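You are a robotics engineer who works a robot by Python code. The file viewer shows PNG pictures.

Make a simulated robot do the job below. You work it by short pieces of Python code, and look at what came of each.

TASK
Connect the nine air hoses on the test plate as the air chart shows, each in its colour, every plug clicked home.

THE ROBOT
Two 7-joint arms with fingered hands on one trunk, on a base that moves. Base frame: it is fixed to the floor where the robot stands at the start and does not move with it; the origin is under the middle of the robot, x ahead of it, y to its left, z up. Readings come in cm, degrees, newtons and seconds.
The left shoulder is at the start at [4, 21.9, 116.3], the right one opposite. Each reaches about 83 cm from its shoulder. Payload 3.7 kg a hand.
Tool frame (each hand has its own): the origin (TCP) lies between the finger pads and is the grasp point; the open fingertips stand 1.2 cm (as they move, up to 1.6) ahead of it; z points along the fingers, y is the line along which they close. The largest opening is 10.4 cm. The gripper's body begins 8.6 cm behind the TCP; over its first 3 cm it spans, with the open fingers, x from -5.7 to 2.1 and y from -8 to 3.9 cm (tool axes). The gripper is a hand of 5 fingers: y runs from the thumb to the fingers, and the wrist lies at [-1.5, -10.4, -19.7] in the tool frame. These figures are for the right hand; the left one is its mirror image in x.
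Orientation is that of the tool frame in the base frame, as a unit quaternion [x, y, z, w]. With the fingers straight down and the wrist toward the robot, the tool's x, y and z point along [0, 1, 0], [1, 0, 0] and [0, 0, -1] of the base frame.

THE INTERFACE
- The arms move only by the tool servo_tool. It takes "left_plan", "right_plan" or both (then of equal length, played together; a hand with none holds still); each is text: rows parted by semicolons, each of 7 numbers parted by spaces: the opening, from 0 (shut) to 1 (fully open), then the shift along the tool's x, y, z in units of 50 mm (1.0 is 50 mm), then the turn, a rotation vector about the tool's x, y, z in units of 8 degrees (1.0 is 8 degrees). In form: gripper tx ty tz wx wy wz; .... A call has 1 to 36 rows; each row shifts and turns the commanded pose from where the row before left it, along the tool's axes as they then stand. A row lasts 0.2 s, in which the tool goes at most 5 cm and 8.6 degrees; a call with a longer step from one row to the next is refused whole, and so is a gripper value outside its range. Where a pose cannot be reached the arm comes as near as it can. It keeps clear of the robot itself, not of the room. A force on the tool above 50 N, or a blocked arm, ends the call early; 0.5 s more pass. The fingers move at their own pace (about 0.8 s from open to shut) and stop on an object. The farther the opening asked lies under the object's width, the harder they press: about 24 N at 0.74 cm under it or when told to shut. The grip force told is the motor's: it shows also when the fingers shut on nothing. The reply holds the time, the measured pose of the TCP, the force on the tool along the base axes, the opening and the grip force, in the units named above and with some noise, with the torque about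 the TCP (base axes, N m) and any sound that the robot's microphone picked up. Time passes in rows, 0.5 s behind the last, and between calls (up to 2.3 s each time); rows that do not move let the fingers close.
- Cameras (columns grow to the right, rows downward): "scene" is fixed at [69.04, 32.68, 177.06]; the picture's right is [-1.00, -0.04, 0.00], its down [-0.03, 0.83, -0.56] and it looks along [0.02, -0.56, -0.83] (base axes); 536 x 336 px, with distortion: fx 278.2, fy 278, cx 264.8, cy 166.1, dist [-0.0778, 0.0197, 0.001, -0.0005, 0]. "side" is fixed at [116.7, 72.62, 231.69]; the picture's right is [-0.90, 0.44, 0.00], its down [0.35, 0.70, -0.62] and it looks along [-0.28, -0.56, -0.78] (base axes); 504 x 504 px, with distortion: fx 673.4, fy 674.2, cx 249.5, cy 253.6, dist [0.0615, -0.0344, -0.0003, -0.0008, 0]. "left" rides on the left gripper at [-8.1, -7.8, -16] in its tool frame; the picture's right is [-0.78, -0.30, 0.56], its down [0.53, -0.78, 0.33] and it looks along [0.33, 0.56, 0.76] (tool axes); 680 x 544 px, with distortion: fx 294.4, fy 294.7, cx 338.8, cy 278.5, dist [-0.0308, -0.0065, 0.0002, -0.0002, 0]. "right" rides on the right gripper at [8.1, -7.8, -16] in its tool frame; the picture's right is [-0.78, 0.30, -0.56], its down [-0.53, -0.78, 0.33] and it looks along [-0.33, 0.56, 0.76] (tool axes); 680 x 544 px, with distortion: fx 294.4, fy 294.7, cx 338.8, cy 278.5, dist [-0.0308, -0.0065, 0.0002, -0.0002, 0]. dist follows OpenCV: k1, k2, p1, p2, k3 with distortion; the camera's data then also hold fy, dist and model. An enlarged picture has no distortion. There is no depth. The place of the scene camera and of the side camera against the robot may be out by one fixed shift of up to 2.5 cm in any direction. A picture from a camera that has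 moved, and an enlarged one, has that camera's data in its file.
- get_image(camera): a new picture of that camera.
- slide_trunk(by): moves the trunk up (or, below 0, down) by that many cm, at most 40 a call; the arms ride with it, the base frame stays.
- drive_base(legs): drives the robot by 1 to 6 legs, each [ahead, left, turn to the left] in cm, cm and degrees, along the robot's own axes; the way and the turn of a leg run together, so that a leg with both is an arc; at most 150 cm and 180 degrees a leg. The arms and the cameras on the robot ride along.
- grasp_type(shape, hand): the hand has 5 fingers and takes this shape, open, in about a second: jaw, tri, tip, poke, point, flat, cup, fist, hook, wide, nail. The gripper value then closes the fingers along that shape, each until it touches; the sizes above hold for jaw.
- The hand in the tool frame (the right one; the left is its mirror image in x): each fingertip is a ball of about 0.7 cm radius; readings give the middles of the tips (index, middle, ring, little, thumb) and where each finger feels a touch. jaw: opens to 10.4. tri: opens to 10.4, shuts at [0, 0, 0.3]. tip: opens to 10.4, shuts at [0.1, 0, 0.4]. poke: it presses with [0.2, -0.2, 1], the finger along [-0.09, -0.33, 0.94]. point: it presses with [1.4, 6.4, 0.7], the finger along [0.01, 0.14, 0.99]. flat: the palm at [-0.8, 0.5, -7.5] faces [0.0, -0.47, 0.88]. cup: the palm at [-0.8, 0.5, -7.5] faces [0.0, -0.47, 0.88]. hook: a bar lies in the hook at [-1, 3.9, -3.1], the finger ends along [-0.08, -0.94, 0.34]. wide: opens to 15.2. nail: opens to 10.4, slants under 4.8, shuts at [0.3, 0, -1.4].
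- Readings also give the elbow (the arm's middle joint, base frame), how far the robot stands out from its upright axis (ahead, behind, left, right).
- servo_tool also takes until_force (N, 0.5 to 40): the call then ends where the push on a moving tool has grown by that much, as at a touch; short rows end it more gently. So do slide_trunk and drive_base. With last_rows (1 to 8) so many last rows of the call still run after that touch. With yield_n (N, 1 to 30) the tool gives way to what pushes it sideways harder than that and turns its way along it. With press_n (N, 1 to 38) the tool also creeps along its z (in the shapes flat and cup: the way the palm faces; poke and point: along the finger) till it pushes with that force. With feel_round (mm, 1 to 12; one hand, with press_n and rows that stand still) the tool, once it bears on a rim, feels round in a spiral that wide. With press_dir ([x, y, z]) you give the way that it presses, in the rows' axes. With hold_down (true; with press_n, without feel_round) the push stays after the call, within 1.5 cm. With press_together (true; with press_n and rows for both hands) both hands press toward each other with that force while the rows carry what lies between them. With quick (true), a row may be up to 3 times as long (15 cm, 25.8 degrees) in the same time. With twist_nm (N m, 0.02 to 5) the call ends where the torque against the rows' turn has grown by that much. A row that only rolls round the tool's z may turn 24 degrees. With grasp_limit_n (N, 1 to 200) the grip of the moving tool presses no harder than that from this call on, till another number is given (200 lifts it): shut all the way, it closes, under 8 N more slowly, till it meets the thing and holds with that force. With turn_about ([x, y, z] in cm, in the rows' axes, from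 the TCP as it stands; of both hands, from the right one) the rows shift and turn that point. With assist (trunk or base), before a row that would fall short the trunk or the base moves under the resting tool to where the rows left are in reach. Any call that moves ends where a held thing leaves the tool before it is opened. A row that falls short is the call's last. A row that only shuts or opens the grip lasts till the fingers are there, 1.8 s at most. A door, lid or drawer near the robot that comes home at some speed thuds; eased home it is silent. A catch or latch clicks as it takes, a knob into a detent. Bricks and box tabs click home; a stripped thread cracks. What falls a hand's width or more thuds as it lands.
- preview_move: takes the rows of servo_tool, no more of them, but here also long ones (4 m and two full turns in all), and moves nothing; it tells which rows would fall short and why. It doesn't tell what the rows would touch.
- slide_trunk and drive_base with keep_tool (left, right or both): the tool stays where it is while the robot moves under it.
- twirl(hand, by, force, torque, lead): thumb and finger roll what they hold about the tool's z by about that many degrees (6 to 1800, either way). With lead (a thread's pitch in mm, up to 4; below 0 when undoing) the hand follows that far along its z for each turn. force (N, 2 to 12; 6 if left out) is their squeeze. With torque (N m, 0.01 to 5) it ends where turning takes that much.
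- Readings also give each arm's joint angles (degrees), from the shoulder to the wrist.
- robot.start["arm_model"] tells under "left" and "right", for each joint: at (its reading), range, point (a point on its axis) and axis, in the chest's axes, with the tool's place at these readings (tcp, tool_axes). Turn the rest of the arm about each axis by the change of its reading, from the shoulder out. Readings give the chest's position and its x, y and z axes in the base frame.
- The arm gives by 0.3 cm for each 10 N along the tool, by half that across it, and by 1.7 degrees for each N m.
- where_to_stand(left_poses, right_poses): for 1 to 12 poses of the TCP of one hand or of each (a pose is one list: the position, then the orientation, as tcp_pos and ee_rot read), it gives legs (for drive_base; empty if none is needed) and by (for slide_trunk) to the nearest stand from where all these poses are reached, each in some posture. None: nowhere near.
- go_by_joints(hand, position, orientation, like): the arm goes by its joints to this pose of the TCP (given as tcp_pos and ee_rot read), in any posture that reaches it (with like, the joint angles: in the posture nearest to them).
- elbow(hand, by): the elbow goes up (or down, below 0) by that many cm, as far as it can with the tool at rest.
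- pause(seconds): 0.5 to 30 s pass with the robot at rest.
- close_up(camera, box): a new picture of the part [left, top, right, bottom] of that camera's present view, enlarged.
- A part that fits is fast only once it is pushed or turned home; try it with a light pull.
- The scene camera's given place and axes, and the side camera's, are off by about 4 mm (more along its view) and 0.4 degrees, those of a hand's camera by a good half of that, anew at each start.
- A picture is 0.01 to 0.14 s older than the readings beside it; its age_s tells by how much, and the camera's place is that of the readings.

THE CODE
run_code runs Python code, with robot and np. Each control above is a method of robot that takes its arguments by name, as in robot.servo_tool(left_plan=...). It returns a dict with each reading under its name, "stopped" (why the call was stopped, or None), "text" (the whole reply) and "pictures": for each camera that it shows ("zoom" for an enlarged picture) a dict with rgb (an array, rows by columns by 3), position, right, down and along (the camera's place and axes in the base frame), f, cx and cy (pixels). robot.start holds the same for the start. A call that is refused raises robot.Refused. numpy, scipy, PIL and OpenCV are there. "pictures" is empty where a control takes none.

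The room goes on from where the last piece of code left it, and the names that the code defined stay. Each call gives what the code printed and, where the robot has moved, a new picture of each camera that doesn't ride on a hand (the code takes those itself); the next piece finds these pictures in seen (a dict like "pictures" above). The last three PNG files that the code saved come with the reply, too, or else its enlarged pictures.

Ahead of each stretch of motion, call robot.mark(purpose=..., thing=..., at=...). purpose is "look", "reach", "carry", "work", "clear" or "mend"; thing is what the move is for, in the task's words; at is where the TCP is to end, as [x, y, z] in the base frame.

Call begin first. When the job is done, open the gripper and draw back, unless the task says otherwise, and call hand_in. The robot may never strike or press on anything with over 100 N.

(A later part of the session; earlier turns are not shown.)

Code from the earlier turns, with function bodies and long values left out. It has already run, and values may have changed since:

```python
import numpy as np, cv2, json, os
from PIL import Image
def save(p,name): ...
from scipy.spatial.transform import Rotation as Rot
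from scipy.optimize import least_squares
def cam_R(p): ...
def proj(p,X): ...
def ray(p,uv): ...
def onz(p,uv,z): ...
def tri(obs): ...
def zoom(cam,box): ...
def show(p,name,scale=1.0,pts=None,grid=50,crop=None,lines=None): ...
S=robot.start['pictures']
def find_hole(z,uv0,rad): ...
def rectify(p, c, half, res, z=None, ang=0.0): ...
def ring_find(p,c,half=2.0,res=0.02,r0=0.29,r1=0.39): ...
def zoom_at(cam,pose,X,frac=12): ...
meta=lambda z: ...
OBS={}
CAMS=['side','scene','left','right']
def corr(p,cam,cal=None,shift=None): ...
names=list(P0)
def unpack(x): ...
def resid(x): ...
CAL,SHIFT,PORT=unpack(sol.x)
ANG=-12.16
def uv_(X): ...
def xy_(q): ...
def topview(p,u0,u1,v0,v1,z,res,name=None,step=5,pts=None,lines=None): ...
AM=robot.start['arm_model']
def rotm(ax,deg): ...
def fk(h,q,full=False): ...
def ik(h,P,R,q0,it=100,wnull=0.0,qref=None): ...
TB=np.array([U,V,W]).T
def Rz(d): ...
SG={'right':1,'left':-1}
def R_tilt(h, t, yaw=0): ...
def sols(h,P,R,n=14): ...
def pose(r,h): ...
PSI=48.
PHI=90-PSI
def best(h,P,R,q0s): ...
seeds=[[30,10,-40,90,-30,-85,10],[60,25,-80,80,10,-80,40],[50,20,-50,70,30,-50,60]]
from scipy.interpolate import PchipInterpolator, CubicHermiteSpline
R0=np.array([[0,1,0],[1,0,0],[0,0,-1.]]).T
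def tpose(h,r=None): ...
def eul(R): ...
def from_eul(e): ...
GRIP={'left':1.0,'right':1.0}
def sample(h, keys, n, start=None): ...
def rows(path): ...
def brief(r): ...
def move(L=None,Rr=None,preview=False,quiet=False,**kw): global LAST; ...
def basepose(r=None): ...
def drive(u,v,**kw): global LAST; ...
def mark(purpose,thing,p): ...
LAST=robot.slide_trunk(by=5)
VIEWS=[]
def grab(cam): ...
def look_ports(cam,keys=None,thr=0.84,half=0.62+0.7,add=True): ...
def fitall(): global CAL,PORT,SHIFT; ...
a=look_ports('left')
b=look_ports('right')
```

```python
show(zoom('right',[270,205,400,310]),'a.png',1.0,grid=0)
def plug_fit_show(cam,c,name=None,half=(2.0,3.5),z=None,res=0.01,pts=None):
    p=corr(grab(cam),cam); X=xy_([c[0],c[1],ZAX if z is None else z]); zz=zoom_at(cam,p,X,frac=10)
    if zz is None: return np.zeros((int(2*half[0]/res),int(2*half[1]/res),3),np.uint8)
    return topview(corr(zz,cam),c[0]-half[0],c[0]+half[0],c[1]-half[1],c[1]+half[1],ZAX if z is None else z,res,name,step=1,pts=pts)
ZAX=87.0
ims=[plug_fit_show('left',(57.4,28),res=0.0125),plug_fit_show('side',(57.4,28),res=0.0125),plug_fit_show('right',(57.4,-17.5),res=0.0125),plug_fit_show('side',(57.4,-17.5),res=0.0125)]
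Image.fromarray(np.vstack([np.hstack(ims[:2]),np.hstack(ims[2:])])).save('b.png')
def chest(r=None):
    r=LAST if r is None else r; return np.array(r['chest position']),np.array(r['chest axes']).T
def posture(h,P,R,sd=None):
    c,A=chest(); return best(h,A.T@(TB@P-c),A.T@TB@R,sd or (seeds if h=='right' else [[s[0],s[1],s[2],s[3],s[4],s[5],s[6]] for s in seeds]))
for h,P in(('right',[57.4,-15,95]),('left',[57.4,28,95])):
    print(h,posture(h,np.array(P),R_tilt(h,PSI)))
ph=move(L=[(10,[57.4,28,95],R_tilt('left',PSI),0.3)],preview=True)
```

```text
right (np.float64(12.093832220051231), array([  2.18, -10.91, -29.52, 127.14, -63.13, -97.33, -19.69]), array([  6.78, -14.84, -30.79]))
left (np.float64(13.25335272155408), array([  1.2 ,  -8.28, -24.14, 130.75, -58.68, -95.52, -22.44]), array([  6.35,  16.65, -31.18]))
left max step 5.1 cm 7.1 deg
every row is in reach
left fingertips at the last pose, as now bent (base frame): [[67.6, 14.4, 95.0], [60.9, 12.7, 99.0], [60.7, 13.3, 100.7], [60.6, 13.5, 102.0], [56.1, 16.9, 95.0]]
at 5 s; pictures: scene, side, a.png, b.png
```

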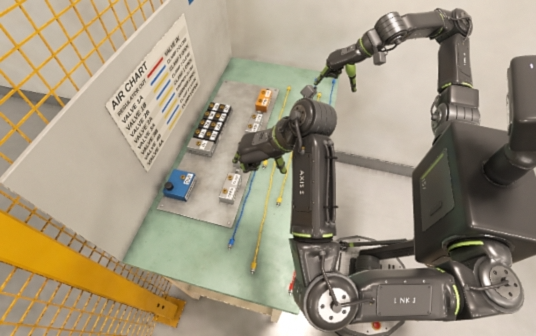

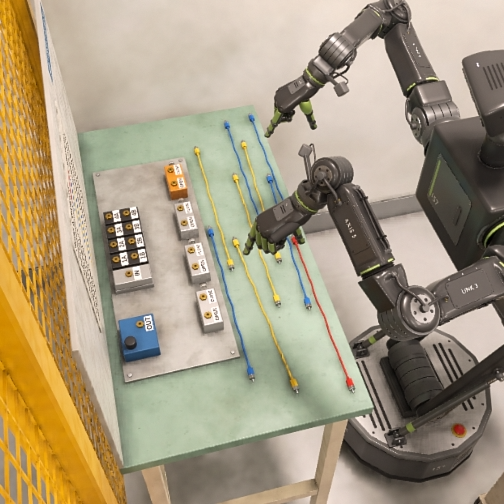

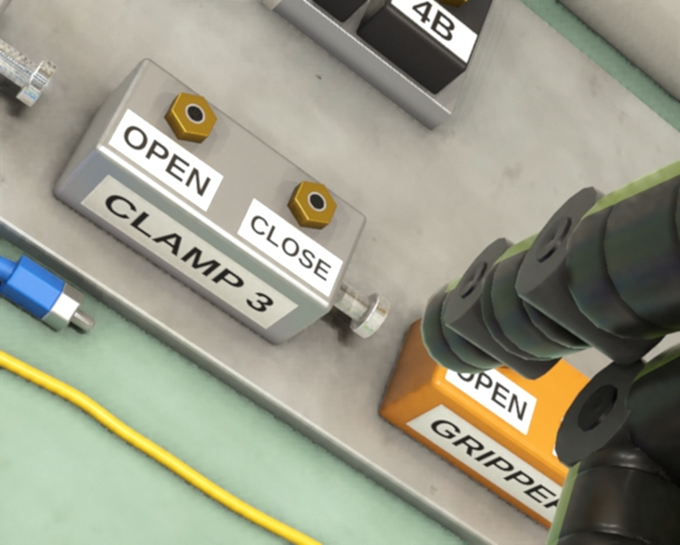

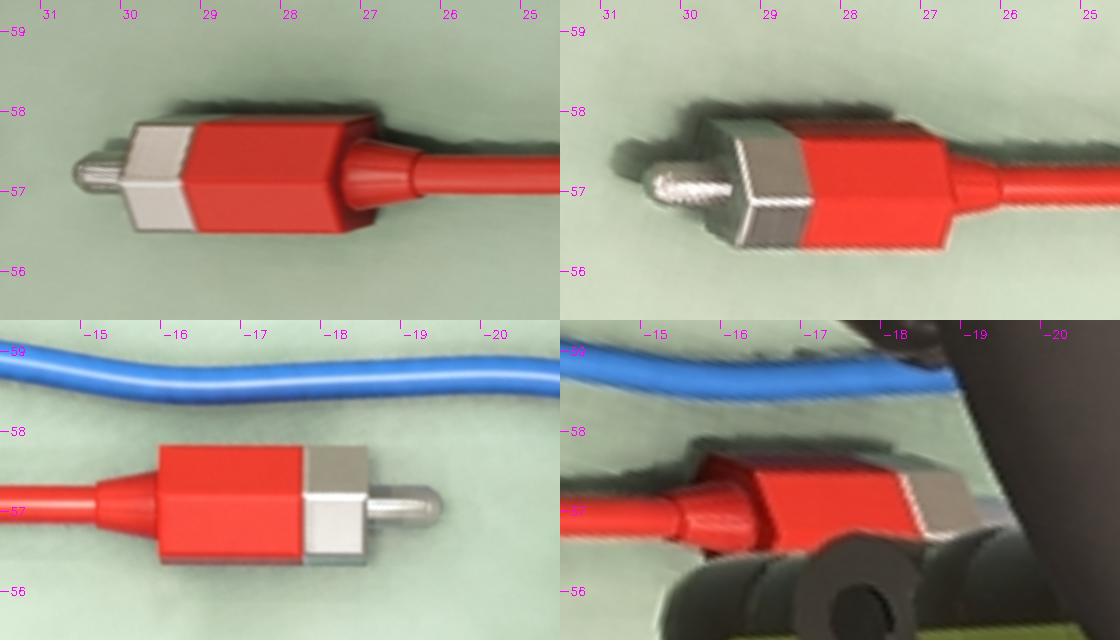

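```python
def quat(Rt): return [float(x) for x in Rot.from_matrix(TB@Rt).as_quat()]
Pg=np.array([57.1,-17.5,96.])
b=posture('right',Pg,R_tilt('right',PSI)); print(b)
mark('reach','red hose, right plug',Pg)
LAST=robot.go_by_joints(hand='right',position=[float(x) for x in TB@Pg],orientation=quat(R_tilt('right',PSI)),like=[float(x) for x in b[1]])
brief(LAST)
ph=move(L=[(12,[57.2,27.8,92],R_tilt('left',PSI),0.25)],Rr=[(12,[57.1,-16,92],R_tilt('right',PSI),0.25)],preview=True)
```

```text
(np.float64(12.905189710654952), array([  2.21,  -9.86, -25.85, 131.09, -60.61, -96.99, -23.86]), array([  6.86, -15.52, -30.92]))
t=11.3 stopped=None
 l P[ 71.92   9.96 120.93] e[-0.2 -0.   0.2] F[-0.5 -0.3  0.9] w=10.42 gf=0.0 q[  98   20  -63   93   62 -105   62]
 r P[ 57.05 -17.53  96.13] e[  0.1 -47.9   0.2] F[ 0.5  0.2 -0.5] w=10.41 gf=0.0 q[ 103   21 -129  131   53 -110   96]
left max step 4.6 cm 5.9 deg
right max step 0.5 cm 0.0 deg
every row is in reach
left fingertips at the last pose, as now bent (base frame): [[67.3, 14.1, 91.9], [60.6, 12.4, 95.9], [60.4, 13.0, 97.6], [60.2, 13.2, 98.9], [55.7, 16.6, 91.9]]
right fingertips at the last pose, as now bent (base frame): [[58.2, -29.0, 91.8], [52.7, -24.7, 95.7], [52.3, -25.1, 97.4], [52.2, -25.3, 98.7], [46.6, -26.5, 91.7]]
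at 11 s; pictures: scene, side
```

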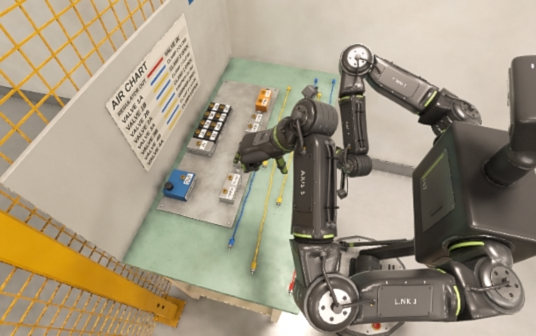

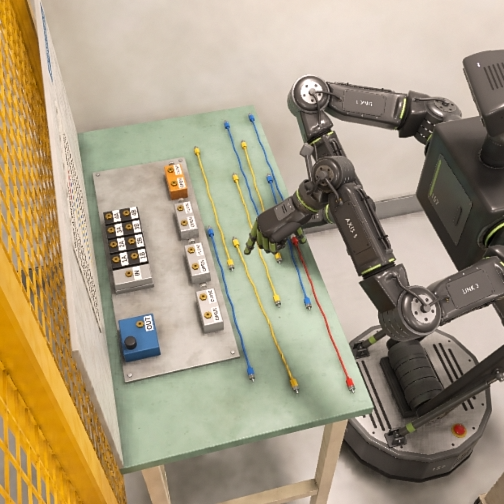

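```python
mark('reach','red hose, both plugs',[57.2,27.8,90.5])
kL=[(7,[62,27,106],R_tilt('left',28),0.5),(14,[57.2,27.8,90.5],R_tilt('left',PSI),0.24)]
kR=[(14,[57.1,-14.0,90.5],R_tilt('right',PSI),0.08)]
move(L=kL,Rr=kR,preview=True)
r=move(L=kL,Rr=kR)
print(r['left_fingertips'],r['right_fingertips'])
save(grab('left'),'a.png'); save(grab('right'),'b.png')
```

```text
left max step 4.8 cm 5.3 deg
right max step 0.7 cm 0.0 deg
every row is in reach
left fingertips at the last pose, as now bent (base frame): [[67.3, 14.1, 90.4], [60.6, 12.5, 94.4], [60.4, 13.0, 96.1], [60.2, 13.2, 97.4], [55.7, 16.6, 90.4]]
right fingertips at the last pose, as now bent (base frame): [[58.6, -27.1, 90.2], [53.1, -22.8, 94.2], [52.7, -23.2, 95.9], [52.6, -23.4, 97.2], [47.0, -24.6, 90.2]]
t=15.2 stopped=None
 l P[56.99 27.82 90.59] e[ 0.1 47.7  0. ] F[-0.1 -0.  -0.1] w=2.29 gf=0.0 q[  89   25 -127  127   40 -114   93]
 r P[ 57.15 -13.9   90.32] e[  0.1 -47.9   0.2] F[-0.4  0.3  0. ] w=0.58 gf=0.0 q[  93   13 -131  122   51 -110  100]
  | left joints allow a turn about the tool's z of: [230.0, -60.0]
  | right joints allow a turn about the tool's z of: [60.0, -220.0]
[[0.02, 1.9, 0.45], [0.91, -0.37, -4.8], [2.56, -0.73, -5.65], [3.6, -0.85, -6.12], [-0.02, -1.97, 0.24]] [[0.12, 1.06, 0.55], [-0.82, -0.4, -4.76], [-2.5, -0.71, -5.55], [-3.59, -0.77, -6.2], [-0.03, -1.18, 0.29]]
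at 15 s; pictures: scene, side, a.png, b.png
```

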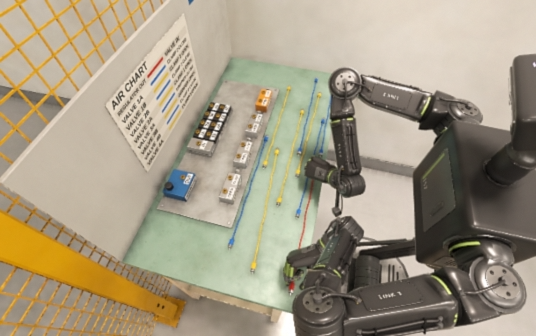

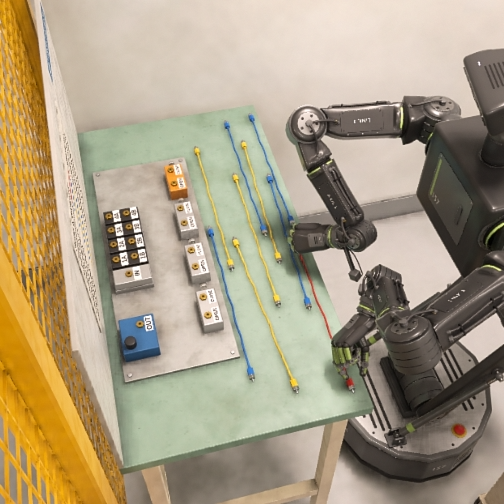

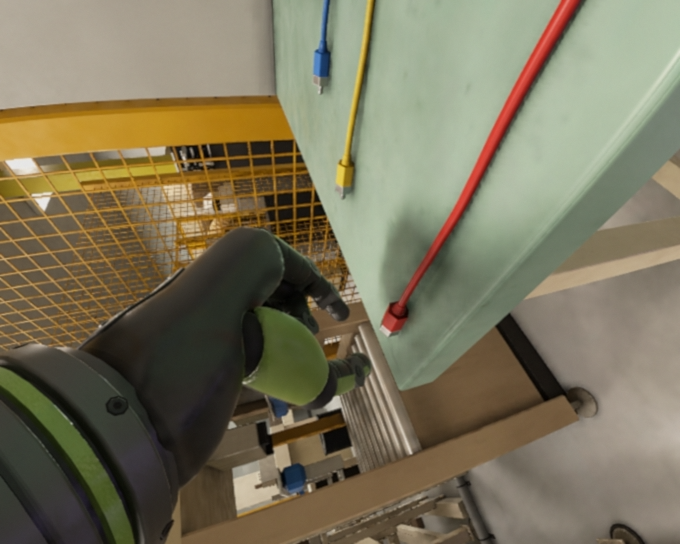

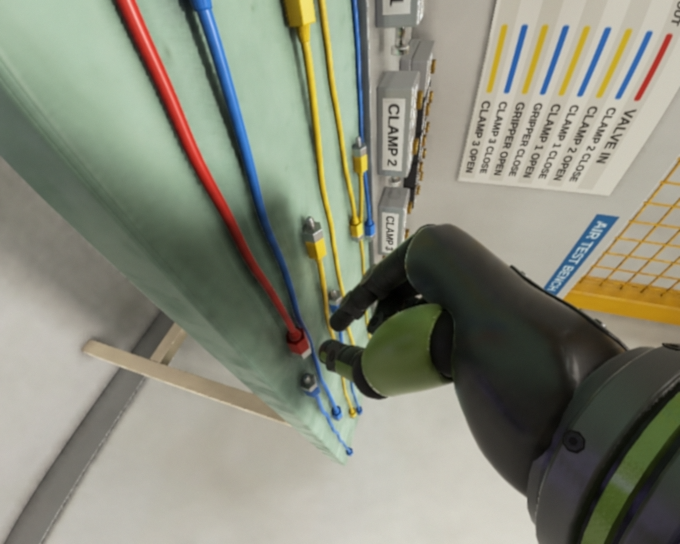

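```python
RH=0.808
def ring(r,s,n,ph=0.):
    a=np.radians(ph)+np.arange(n)*2*np.pi/n; return np.c_[r*np.cos(a),r*np.sin(a),np.full(n,s)]
# plug frame: z toward the tip, y across the pinched flats, origin mid of coloured body
PARTS={'hose':np.vstack([ring(0.24,-2.3,12),ring(0.24,-1.7,12)]),'boot':np.vstack([ring(0.31,-1.7,12),ring(0.43,-0.9,12)]),
 'body':np.vstack([ring(RH,-0.9,6),ring(RH,0.9,6)]),'collar':np.vstack([ring(RH,0.9,6),ring(RH,1.7,6)]),
 'stem':np.vstack([ring(0.27,1.7,12),ring(0.27,2.4,12),ring(0.19,2.58,12),[[0,0,2.66]]])}
def colprob(im,col):
    hsv=cv2.cvtColor(np.asarray(im).astype(np.uint8),cv2.COLOR_RGB2HSV).astype(np.float32)
    h,s,v=hsv[...,0]*2,hsv[...,1]/255,hsv[...,2]/255
    h0,hw={'red':(2,22),'blue':(212,22),'yellow':(49,10)}[col]
    dh=np.abs((h-h0+180)%360-180)
    p=np.clip((hw+4-dh)/8,0,1)*np.clip((s-0.33)/0.24,0,1)*np.clip((v-0.10)/0.08,0,1)
    occ=((v<0.30)&(s<0.45))|((h>66)&(h<100)&(s>0.42))
    return p.astype(np.float32),occ
def hullpx(p,X):
    return cv2.convexHull(proj(p,X).astype(np.float32))[:,0]
def plug_pts(c,R,k): return (PARTS[k]@R.T+c)@TB.T
def render(p,c,R,shape,org,sc,parts=None):
    SS=3; m=np.zeros((shape[0]*SS,shape[1]*SS),np.uint8)
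    front=(TB.T@p['position']-(c+0.9*R[:,2]))@R[:,2]>0
    order=['hose','boot','body','collar','stem'] if front else ['body','boot','hose']
    for k in (parts or order):
        q=((hullpx(p,plug_pts(c,R,k))-org+.5)*sc*SS-.5)
        cv2.fillConvexPoly(m,np.round(q*16).astype(np.int32),255 if (parts or k in('hose','boot','body')) else 0,cv2.LINE_8,4)
    return cv2.resize(m.astype(np.float32)/255,(shape[1],shape[0]),interpolation=cv2.INTER_AREA)
def fit_plug(views,col,c0,R0_,sp=(0.5,0.5,0.5),sr=(8,8,15),name=None,useocc=True):
    D=[]
    for p in views:
        d=np.linalg.norm(TB@c0-p['position']); ppc=np.linalg.norm(proj(p,TB@c0+p['right']*1.0)-proj(p,TB@c0)); sc=min(1.0,28/ppc)
        cen=proj(p,TB@c0)[0]; hw=int(3.4*ppc); org=np.round(cen-hw).astype(int)
        M=np.float32([[1,0,-org[0]],[0,1,-org[1]]]); im=cv2.warpAffine(np.asarray(p['rgb']).astype(np.uint8),M,(2*hw,2*hw))
        pr,occ=colprob(im,col); n=int(round(2*hw*sc)); sc=n/(2*hw)
        pr=cv2.resize(pr,(n,n),interpolation=cv2.INTER_AREA); occ=cv2.resize(occ.astype(np.float32),(n,n),interpolation=cv2.INTER_AREA)
        occ=cv2.dilate((occ>0.5).astype(np.uint8),np.ones((3,3),np.uint8))*(pr<0.9) if useocc else occ*0
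        D.append((p,pr,occ,org,sc,im,ppc*sc))
    x=np.zeros(6)
    st=lambda x:(c0+R0_@x[:3],R0_@Rot.from_rotvec(np.radians(x[3:]*20)).as_matrix())
    for sig,dil in((4,0.7),(2,0.4),(1.0,0.25),(1.0,0.2)):
        c,R=st(x); Ws=[]
        for p,pr,occ,org,sc,im,k in D:
            m=render(p,c,R,pr.shape,org,sc,['boot','body','collar']); kk=2*int(dil*k)+1
            Ws.append(cv2.dilate((m>0.3).astype(np.uint8),cv2.getStructuringElement(cv2.MORPH_ELLIPSE,(kk,kk)))*(1.-occ))
        def res(x):
            c,R=st(x); r=[]
            for (p,pr,occ,org,sc,im,k),w in zip(D,Ws):
                e=cv2.GaussianBlur(((render(p,c,R,pr.shape,org,sc)-pr)*w).astype(np.float32),(0,0),sig)
                r.append(e[::2,::2].ravel()*2.0*np.sqrt(sig))
            return np.concatenate(r+[x[:3]/np.array(sp),x[3:]*20/np.array(sr)])
        for it in range(5):
            r0=res(x); J=np.array([(res(x+0.03*e)-res(x-0.03*e))/0.06 for e in np.eye(6)]).T
            dx=-np.linalg.solve(J.T@J,J.T@r0); x=x+np.clip(dx,-0.25,0.25)
            if np.abs(dx).max()<0.004: break
    c,R=st(x)
    tiles=[overlay(p,c,R) for p in views]
    if name: Image.fromarray(np.hstack(tiles)).save(name)
    return c,R,tiles
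def overlay(p,c,R,size=400,half=3.4,extra=None):
    ppc=np.linalg.norm(proj(p,TB@c+p['right']*1.0)-proj(p,TB@c)); cen=proj(p,TB@(c+0.5*R[:,2]))[0]; s=size/(2*half*ppc)
    M=np.float32([[s,0,size/2-s*cen[0]],[0,s,size/2-s*cen[1]]]); im=cv2.warpAffine(np.asarray(p['rgb']).astype(np.uint8),M,(size,size),flags=cv2.INTER_CUBIC)
    T=lambda q:np.round((q@M[:,:2].T+M[:,2])*16).astype(np.int32)
    for k in('boot','body','collar','stem'):
        cv2.polylines(im,[T(hullpx(p,plug_pts(c,R,k)))],True,(0,255,255) if k!='stem' else (255,0,255),1,cv2.LINE_AA,4)
    for X in (extra or []):
        q=T(proj(p,TB@X))[0]//16; cv2.drawMarker(im,(int(q[0]),int(q[1])),(0,255,0),cv2.MARKER_CROSS,9,1)
    return im
def view(cam,c,frac=None):
    p=corr(grab(cam),cam); d=np.linalg.norm(TB@c-p['position'])
    H,W=S[cam]['rgb'].shape[:2]
    if frac is None: frac=float(np.clip(H/(4.2*p['f']/d),3,12))
    if (TB@c-p['position'])@p['along']<2: return None
    z=zoom_at(cam,p,TB@c,frac); return None if z is None else corr(z,cam)
def flatR(h,yaw=0):
    a=Rz(yaw)@np.array([0,-SG[h],0.]); y=Rz(yaw)@np.array([1.,0,0]); return np.array([np.cross(y,a),y,a]).T
import time; t0=time.time()
cL=np.array([57.15,27.8,87.0]); cR=np.array([57.07,-16.9,87.0])
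vL=[view(c,cL) for c in('left','side','scene')]; vR=[view(c,cR) for c in('right','side','scene')]
c1,R1,t1=fit_plug(vL,'red',cL,flatR('left'),sr=(8,1,3)); c2,R2,t2=fit_plug(vR,'red',cR,flatR('right'),sr=(8,1,3))
print(c1,R1[:,2],c2,R2[:,2],time.time()-t0)
Image.fromarray(np.vstack([np.hstack(t1),np.hstack(t2)])).save('a.png')
```

```text
[57.13 27.77 86.92] [ 0.02  1.   -0.03] [ 57.24 -17.15  86.45] [-0.03 -1.    0.01] 17.528393507003784
at 15 s; pictures: a.png
```

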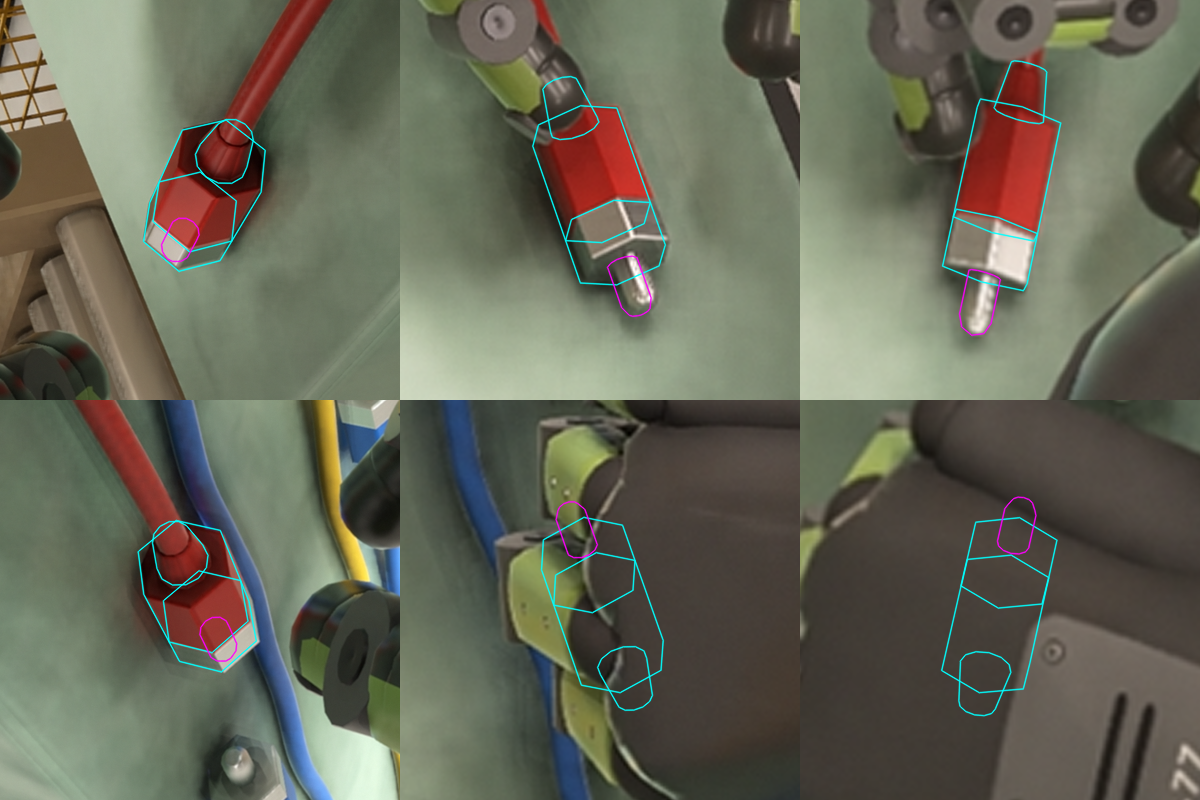

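```python
def circ(p,X,r):
    d=X-p['position']; d/=np.linalg.norm(d); a=np.cross(d,[0.3,0.2,1]); a/=np.linalg.norm(a); b=np.cross(d,a)
    t=np.linspace(0,2*np.pi,40); return proj(p,X+r*(np.outer(np.cos(t),a)+np.outer(np.sin(t),b)))
ims=[]
for h in('left','right'):
    P,R=pose(LAST,h); p=grab(h); z=zoom_at(h,p,P+R@np.array([0,0,0.3]),frac=9)
    im=np.asarray(z['rgb']).astype(np.float32); im=(255*(im/255)**0.7).astype(np.uint8)
    for i in(0,4):
        X=P+R@np.array(LAST[h+'_fingertips'][i])
        cv2.polylines(im,[np.round(circ(z,X,0.7)).astype(np.int32)],True,(255,0,255),1,cv2.LINE_AA)
        cv2.polylines(im,[np.round(circ(corr(z,h),X,0.7)).astype(np.int32)],True,(0,255,255),1,cv2.LINE_AA)
    ims.append(im)
Image.fromarray(np.hstack(ims)).save('a.png')
ims=[]
for cam in('side','scene'):
    P,R=pose(LAST,'left'); p=corr(grab(cam),cam); z=corr(zoom_at(cam,p,P,frac=12),cam); im=np.asarray(z['rgb']).astype(np.uint8).copy()
    for i in(0,4):
        X=P+R@np.array(LAST['left_fingertips'][i]); cv2.polylines(im,[np.round(circ(z,X,0.7)).astype(np.int32)],True,(0,255,255),1,cv2.LINE_AA)
    ims.append(cv2.resize(im,None,fx=600/im.shape[0],fy=600/im.shape[0]))
Image.fromarray(np.hstack(ims)).save('b.png')
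```

```text
at 15 s; pictures: a.png, b.png
```

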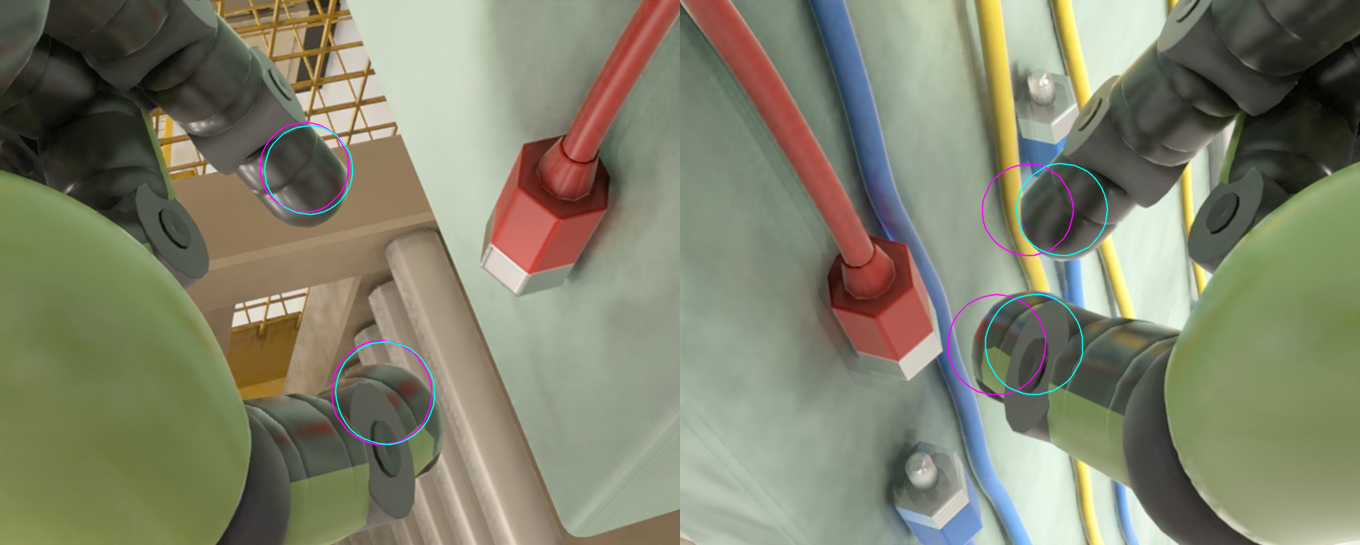

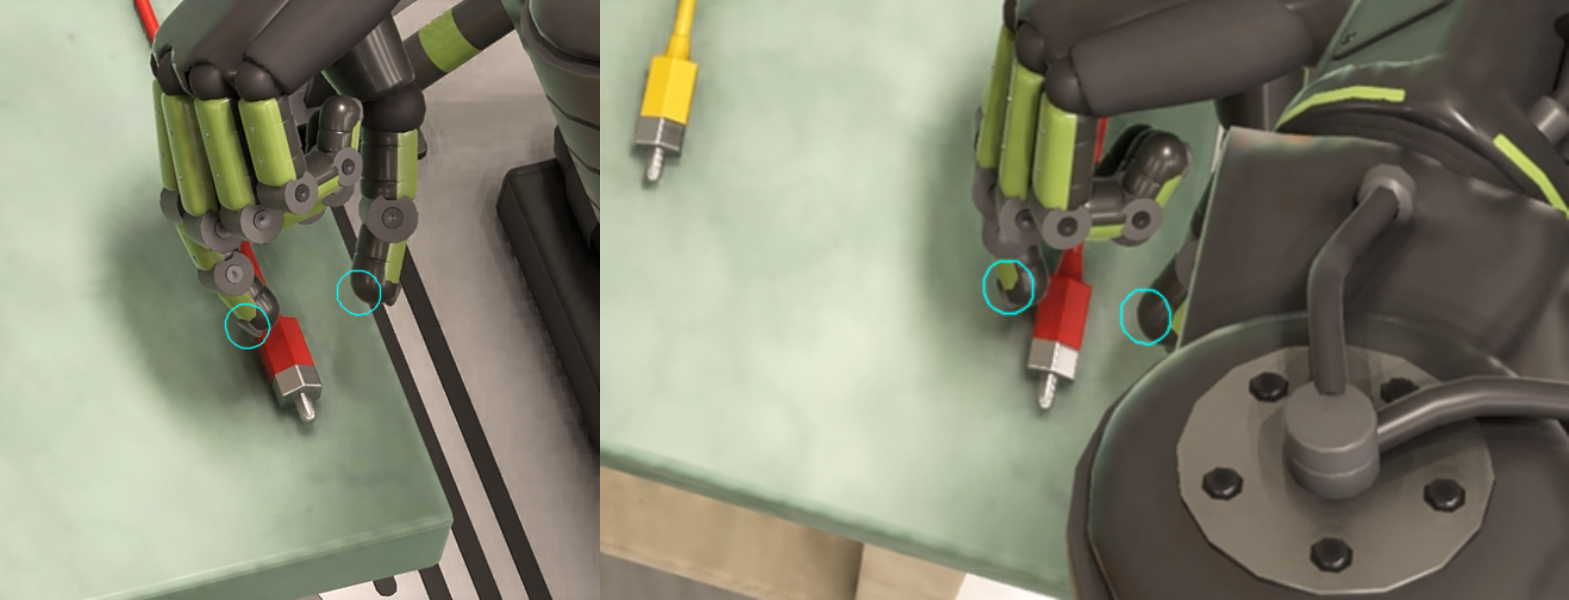

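```python
FT={}
tiles=[]
for cam,h in(('left','left'),('right','right'),('side','left'),('scene','left')):
    P,R=pose(LAST,h); p=grab(cam); row=[]
    for i in(0,4):
        X=P+R@np.array(LAST[h+'_fingertips'][i]); z=zoom_at(cam,corr(p,cam),X,frac=12); zc_=corr(z,cam)
        cen=proj(zc_,X)[0]; rad=np.linalg.norm(circ(zc_,X,0.7)-cen,axis=1).mean(); s=80/rad
        M=np.float32([[s,0,160-s*cen[0]],[0,s,160-s*cen[1]]]); im=cv2.warpAffine(np.asarray(z['rgb']).astype(np.uint8),M,(320,320),flags=cv2.INTER_CUBIC)
        im=(255*(im/255.)**0.65).astype(np.uint8)
        for a in np.arange(0,360,10): cv2.circle(im,(int(160+80*np.cos(np.radians(a))),int(160+80*np.sin(np.radians(a)))),1,(255,0,255),-1)
        FT[(cam,i)]=(meta(z),X,cen,s); row.append(im)
    tiles.append(np.vstack(row))
Image.fromarray(np.hstack(tiles)).save('a.png')
```

```text
at 15 s; pictures: a.png
```

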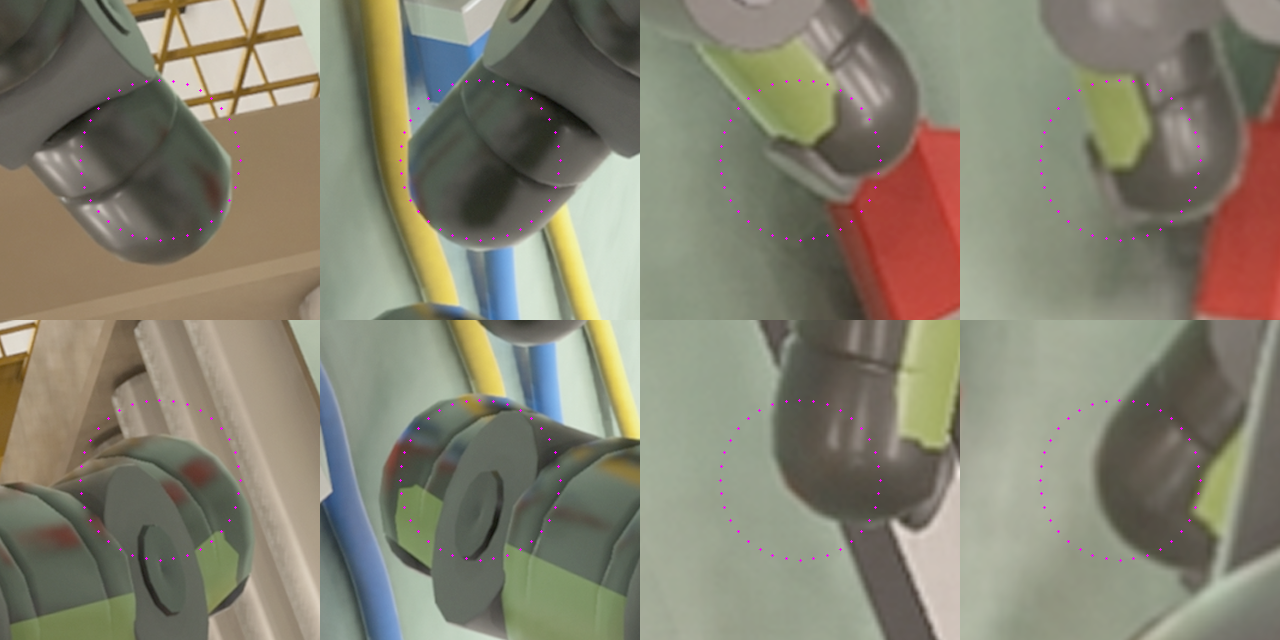

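```python
off={('left',0):(-5,25),('left',4):(6,38),('right',0):(6,10),('right',4):(-12,2),('side',0):(42,-56),('side',4):(58,-43),('scene',0):(48,-20),('scene',4):(61,-2)}
KNOWN=[(cam,FT[(cam,i)][0],FT[(cam,i)][1],FT[(cam,i)][2]+np.array(o)/FT[(cam,i)][3],0.07 if cam in('left','right') else 0.1) for (cam,i),o in off.items()]
def fitall(verbose=True):
    global CAL,SHIFT,PORT,VERR
    hv=[i for i,(c,o) in enumerate(VIEWS) if c in('left','right')]; n0=27+3*len(names)
    def res(x):
        cal,sh,P=unpack(x); r=[]
        for i,(cam,o) in enumerate(VIEWS):
            c=cal[cam]
            if i in hv:
                e=x[n0+6*hv.index(i):n0+6*hv.index(i)+6]; c=c+e; r+=list(e[:3]/0.06)+list(e[3:]/0.1)
            for k,(p,uv) in o.items():
                q=corr(p,cam,c,sh); d=np.linalg.norm(P[k]-q['position'])
                r+=list((proj(q,P[k])[0]-uv)/q['f']*d/(0.015+d*0.0002))
        for cam,p,X,uv,sg in KNOWN:
            q=corr(p,cam,cal[cam],sh); d=np.linalg.norm(X-q['position']); r+=list((proj(q,X)[0]-uv)/q['f']*d/sg)
        for c in CAMS:
            s=(0.4,0.4) if c in('side','scene') else (0.3,0.25)
            r+=list(cal[c][:3]/s[0])+list(cal[c][3:]/s[1])
        r+=list(sh/1.3)
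        for grp in (['IN','1A','1B','2A','2B','3A','3B','4A','4B'],['C1O','C1C','C2O','C2C','C3O','C3C'],['GO','GC']):
            zs=np.array([P[k][2] for k in grp]); r+=list((zs-zs.mean())/0.02)
        return np.array(r)
    x0=np.r_[np.concatenate([CAL[c] for c in CAMS]),SHIFT,np.concatenate([PORT[k] for k in names]),np.zeros(6*len(hv))]
    s=least_squares(res,x0,loss='soft_l1',f_scale=2,max_nfev=15); CAL,SHIFT,PORT=unpack(s.x); VERR=s.x[n0:].reshape(-1,6)
    sd=np.sqrt(np.diag(np.linalg.inv(s.jac.T@s.jac)))
    print('cost',s.cost,len(s.fun),'max',np.abs(s.fun).max(),'sd',sd[30:33]); print(CAL,SHIFT)
    if verbose: print(VERR)
    print({k:uv_(PORT[k]) for k in ('OUT','IN','4A','C1O','GC')},'15.6?',np.linalg.norm(PORT['4B']-PORT['1B']),'46.5?',np.linalg.norm(PORT['GO']-PORT['C1O']))
fitall()
vL=[view(c,cL) for c in('left','side','scene')]; vR=[view(c,cR) for c in('right',)]
c1,R1,t1=fit_plug(vL,'red',cL,flatR('left'),sr=(8,1,3)); c2,R2,t2=fit_plug(vR,'red',cR+[0.3,0,-0.3],flatR('right'),sp=(0.5,0.5,0.15),sr=(3,1,3))
print(c1,R1[:,2],c2,R2[:,2])
Image.fromarray(np.hstack(t1+t2)).save('a.png')
```

```text
cost 16.348380796411046 264 max 1.7756963776428762 sd [0.12 0.11 0.15]
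{'side': array([ 0.13,  0.08, -0.04,  0.1 , -0.23, -0.44]), 'scene': array([-0.1 , -0.12,  0.21,  0.06,  0.01, -0.22]), 'left': array([-0.05, -0.21,  0.09, -0.18,  0.04, -0.05]), 'right': array([-0.53, -0.03,  0.23,  0.05, -0.12, -0.34])} [ 0.32 -0.87 -1.5 ]
[[ 0.02  0.03 -0.04 -0.04 -0.02 -0.09]
 [ 0.    0.03 -0.03  0.03 -0.06 -0.09]
 [-0.03 -0.03  0.03  0.02  0.04  0.08]
 [-0.03 -0.06  0.05 -0.04  0.04  0.03]]
{'OUT': array([102.77,   2.34,  91.7 ]), 'IN': array([103.18, -13.54,  91.7 ]), '4A': array([105.65, -34.52,  91.71]), 'C1O': array([86.29,  3.94, 91.7 ]), 'GC': array([ 85.98, -48.05,  91.73])} 15.6? 15.585703649869334 46.5? 46.402558851795106
[57.58 28.02 86.7 ] [ 0.02  1.   -0.  ] [ 57.23 -16.85  86.57] [-0.04 -1.    0.01]
at 15 s; pictures: a.png
```

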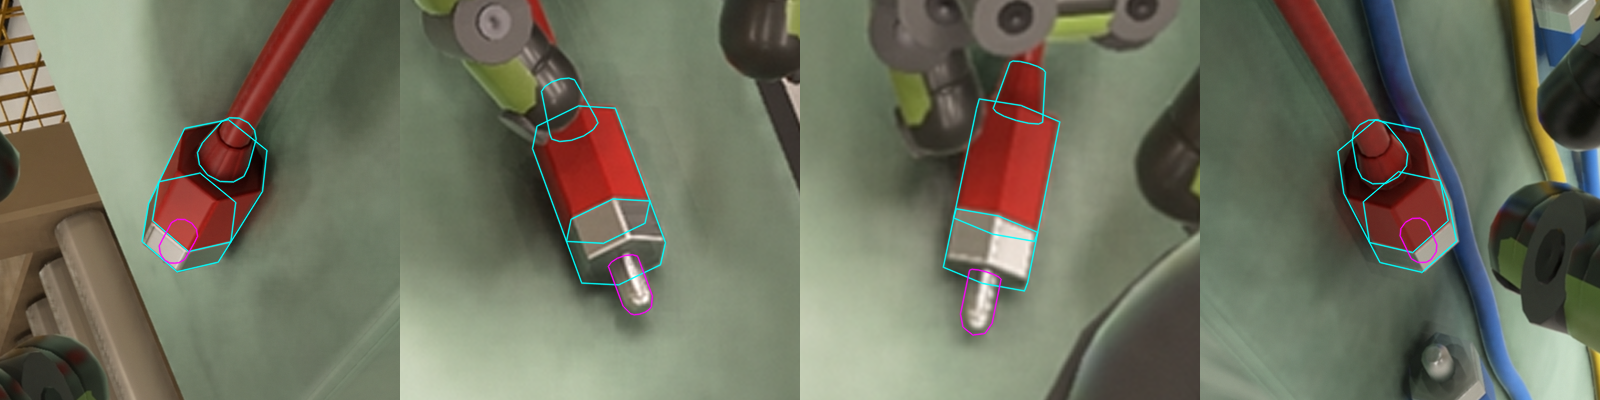

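```python
PIN={'left':np.array([-0.03,0,0.38]),'right':np.array([0.05,0,0.40])}
RL=R_tilt('left',PSI,-1.0); T=c1-RL@PIN['left']; print(T)
mark('reach','red hose, left plug',T)
r=move(L=[(4,[T[0],T[1],88.3],RL,None),(9,[T[0],T[1],86.75],RL,None)],until_force=2.5)
print(r['left_fingertips'])
P,R=tpose('left'); print([(P+R@np.array(r['left_fingertips'][i])) for i in(0,4)])
vL=[view(c,c1) for c in('left','side','scene')]
Image.fromarray(np.hstack([overlay(p,c1,R1,500) for p in vL])).save('a.png')
```

```text
[57.58 27.76 86.98]
t=17.7 stopped=stopped in row 9 (left hand): the force on the tool changed by as much as was asked; the commanded pose now lies on the row's line, as far along as the tool got
 l P[57.68 27.95 87.18] e[-1.5 48.3  0.4] F[0.4 0.4 1. ] w=2.31 gf=0.1 q[  86   23 -131  122   36 -110   94]
 r P[ 57.17 -13.92  90.32] e[  0.1 -47.9   0.2] F[0.5 0.3 0.1] w=0.62 gf=0.0 q[  94   13 -130  122   51 -110  100]
  | left_touch: [[-0.33, 2.05, 1.39], -, -, -, -]
  | left joints allow a turn about the tool's z of: [230.0, -50.0]
  | stopped in row 9 (left hand): the force on the tool changed by as much as was asked; the commanded pose now lies on the row's line, as far along as the tool got
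[[0.02, 1.9, 0.45], [0.91, -0.37, -4.8], [2.56, -0.73, -5.65], [3.6, -0.85, -6.12], [-0.02, -1.97, 0.24]]
[array([59.58, 28.25, 86.89]), array([55.71, 28.16, 87.01])]
at 18 s; pictures: scene, side, a.png
```

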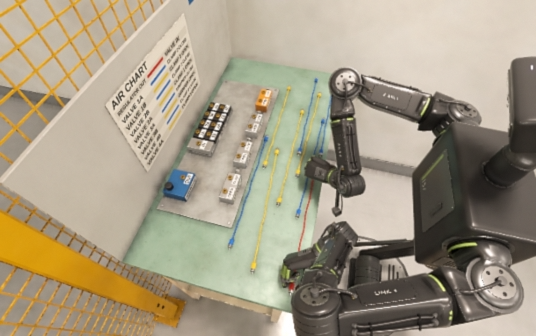

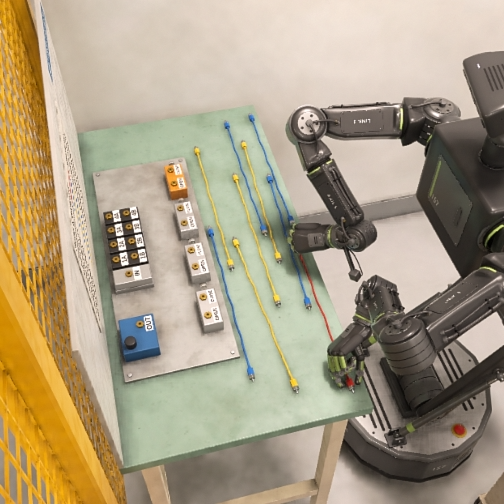

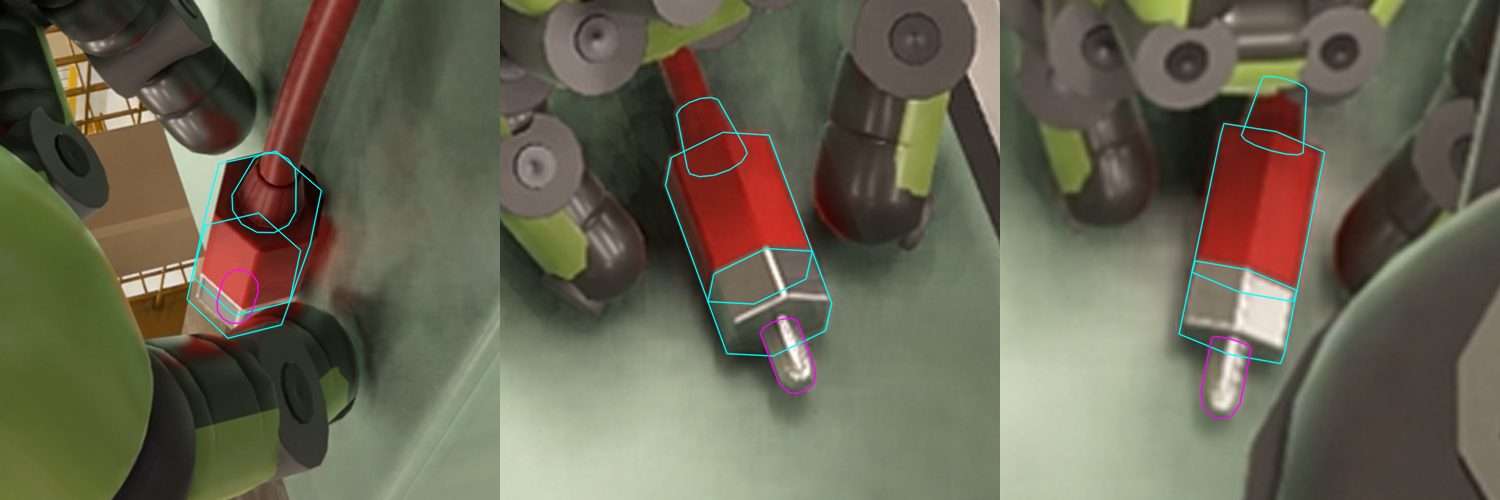

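```python
mark('reach','red hose, left plug',tpose('left')[0])
r=move(L=[(1,None,None,0.0),(2,None,None,0.0)])
print(r['left_fingertips'])
vL=[view(c,c1) for c in('left','side','scene')]
c1b,R1b,t1=fit_plug(vL,'red',c1,R1,name='a.png'); P,R=tpose('left'); print(c1b,R1b[:,2],'in hand',R.T@(c1b-P),R.T@R1b[:,2])
z=corr(zoom('right',[200,200,420,400]),'right'); topview(z,54,63,-24,-8,86.25,0.02,'b.png',step=1)
```

```text
t=18.6 stopped=None
 l P[57.71 27.83 87.16] e[-1.2 48.3  0. ] F[2.  1.1 2.8] w=0.91 gf=24.1 q[  86   23 -131  122   36 -111   94]
 r P[ 57.15 -13.91  90.32] e[  0.1 -47.9   0.2] F[ 0.2 -0.5 -0.5] w=0.62 gf=0.1 q[  94   13 -130  122   51 -110  100]
  | left_mean force: [0.05, 0.07, 1.77]
  | left_touch: [[-0.32, 1.07, 0.69], -, -, -, [-0.2, -0.76, 0.52]]
  | right_mean force: [0.22, -0.16, 0.2]
  | left joints allow a turn about the tool's z of: [230.0, -50.0]
[[-0.08, 1.24, 0.48], [0.91, -0.37, -4.8], [2.56, -0.73, -5.65], [3.55, -0.74, -6.33], [-0.1, -1.3, 0.27]]
[57.77 27.93 86.62] [0.02 1.   0.01] in hand [-0.33  0.06  0.44] [ 0.67 -0.    0.74]
at 19 s; pictures: scene, side, a.png, b.png
```

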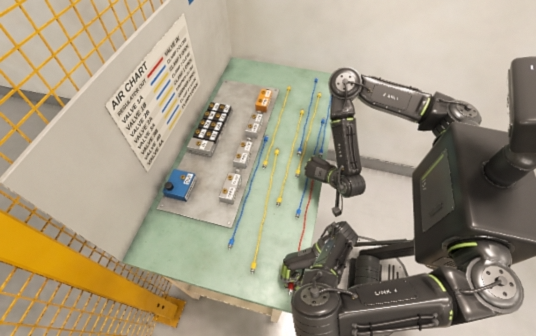

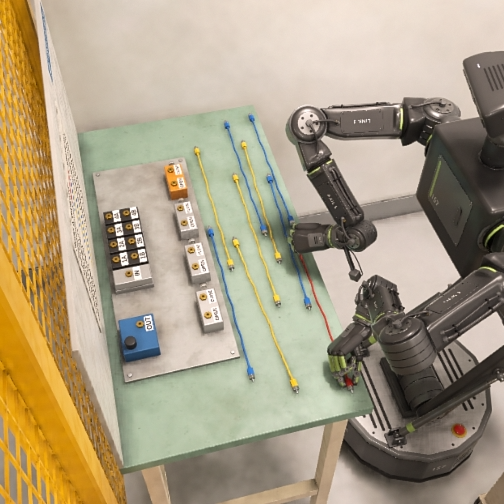

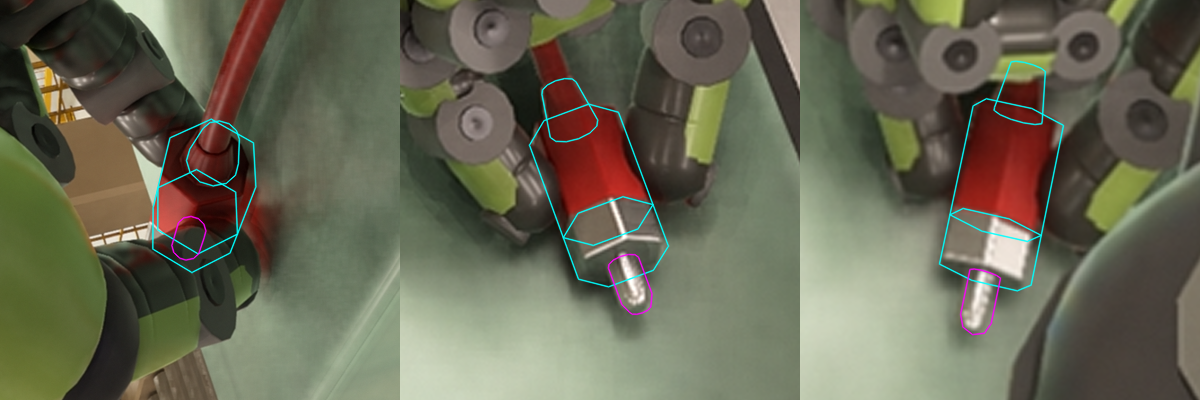

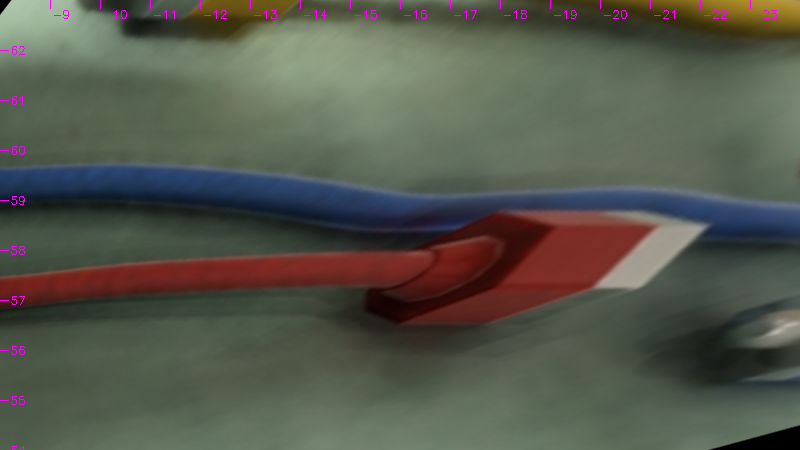

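```python
RR=R_tilt('right',PSI,0); T=np.array([57.27,-16.85,86.7])-RR@PIN['right']; T[2]=87.33; print(T)
mark('reach','red hose, right plug',T)
r=move(Rr=[(3,[56.95,-12.9,88.3],RR,None),(5,[56.95,-12.9,87.36],RR,0.08),(8,[57.27,-13.8,87.36],RR,0.22),(12,T,RR,0.22)],until_force=5)
print(r['right_fingertips'])
v=view('right',c2,frac=7); show(v,'a.png',grid=0)
c2b,R2b,t2=fit_plug([v],'red',c2,R2,sp=(0.3,0.5,0.2),sr=(5,1,3),name='b.png'); P,R=tpose('right'); print(c2b,R2b[:,2],'in hand',R.T@(c2b-P))
```

```text
[ 57.27 -16.59  87.33]
t=22.3 stopped=None
 l P[57.7  27.82 87.21] e[-1.2 48.4  0.1] F[-0.5 -0.   5.3] w=0.80 gf=23.9 q[  86   23 -131  122   36 -110   94]
 r P[ 57.23 -16.62  87.54] e[  0.1 -47.9   0.4] F[-0.2 -0.2 -0.1] w=2.01 gf=0.0 q[  91   16 -135  121   45 -107  101]
  | left_touch: [[-0.16, 0.78, 0.5], -, -, -, [-0.22, -0.74, 0.32]]
  | right joints allow a turn about the tool's z of: [60.0, -230.0]
[[0.02, 1.8, 0.42], [-0.82, -0.4, -4.76], [-2.45, -0.74, -5.5], [-3.59, -0.77, -6.2], [-0.02, -1.98, 0.3]]
[ 57.08 -16.39  86.77] [-0.03 -1.    0.02] in hand [ 0.73 -0.15  0.35]
at 22 s; pictures: scene, side, a.png, b.png
```

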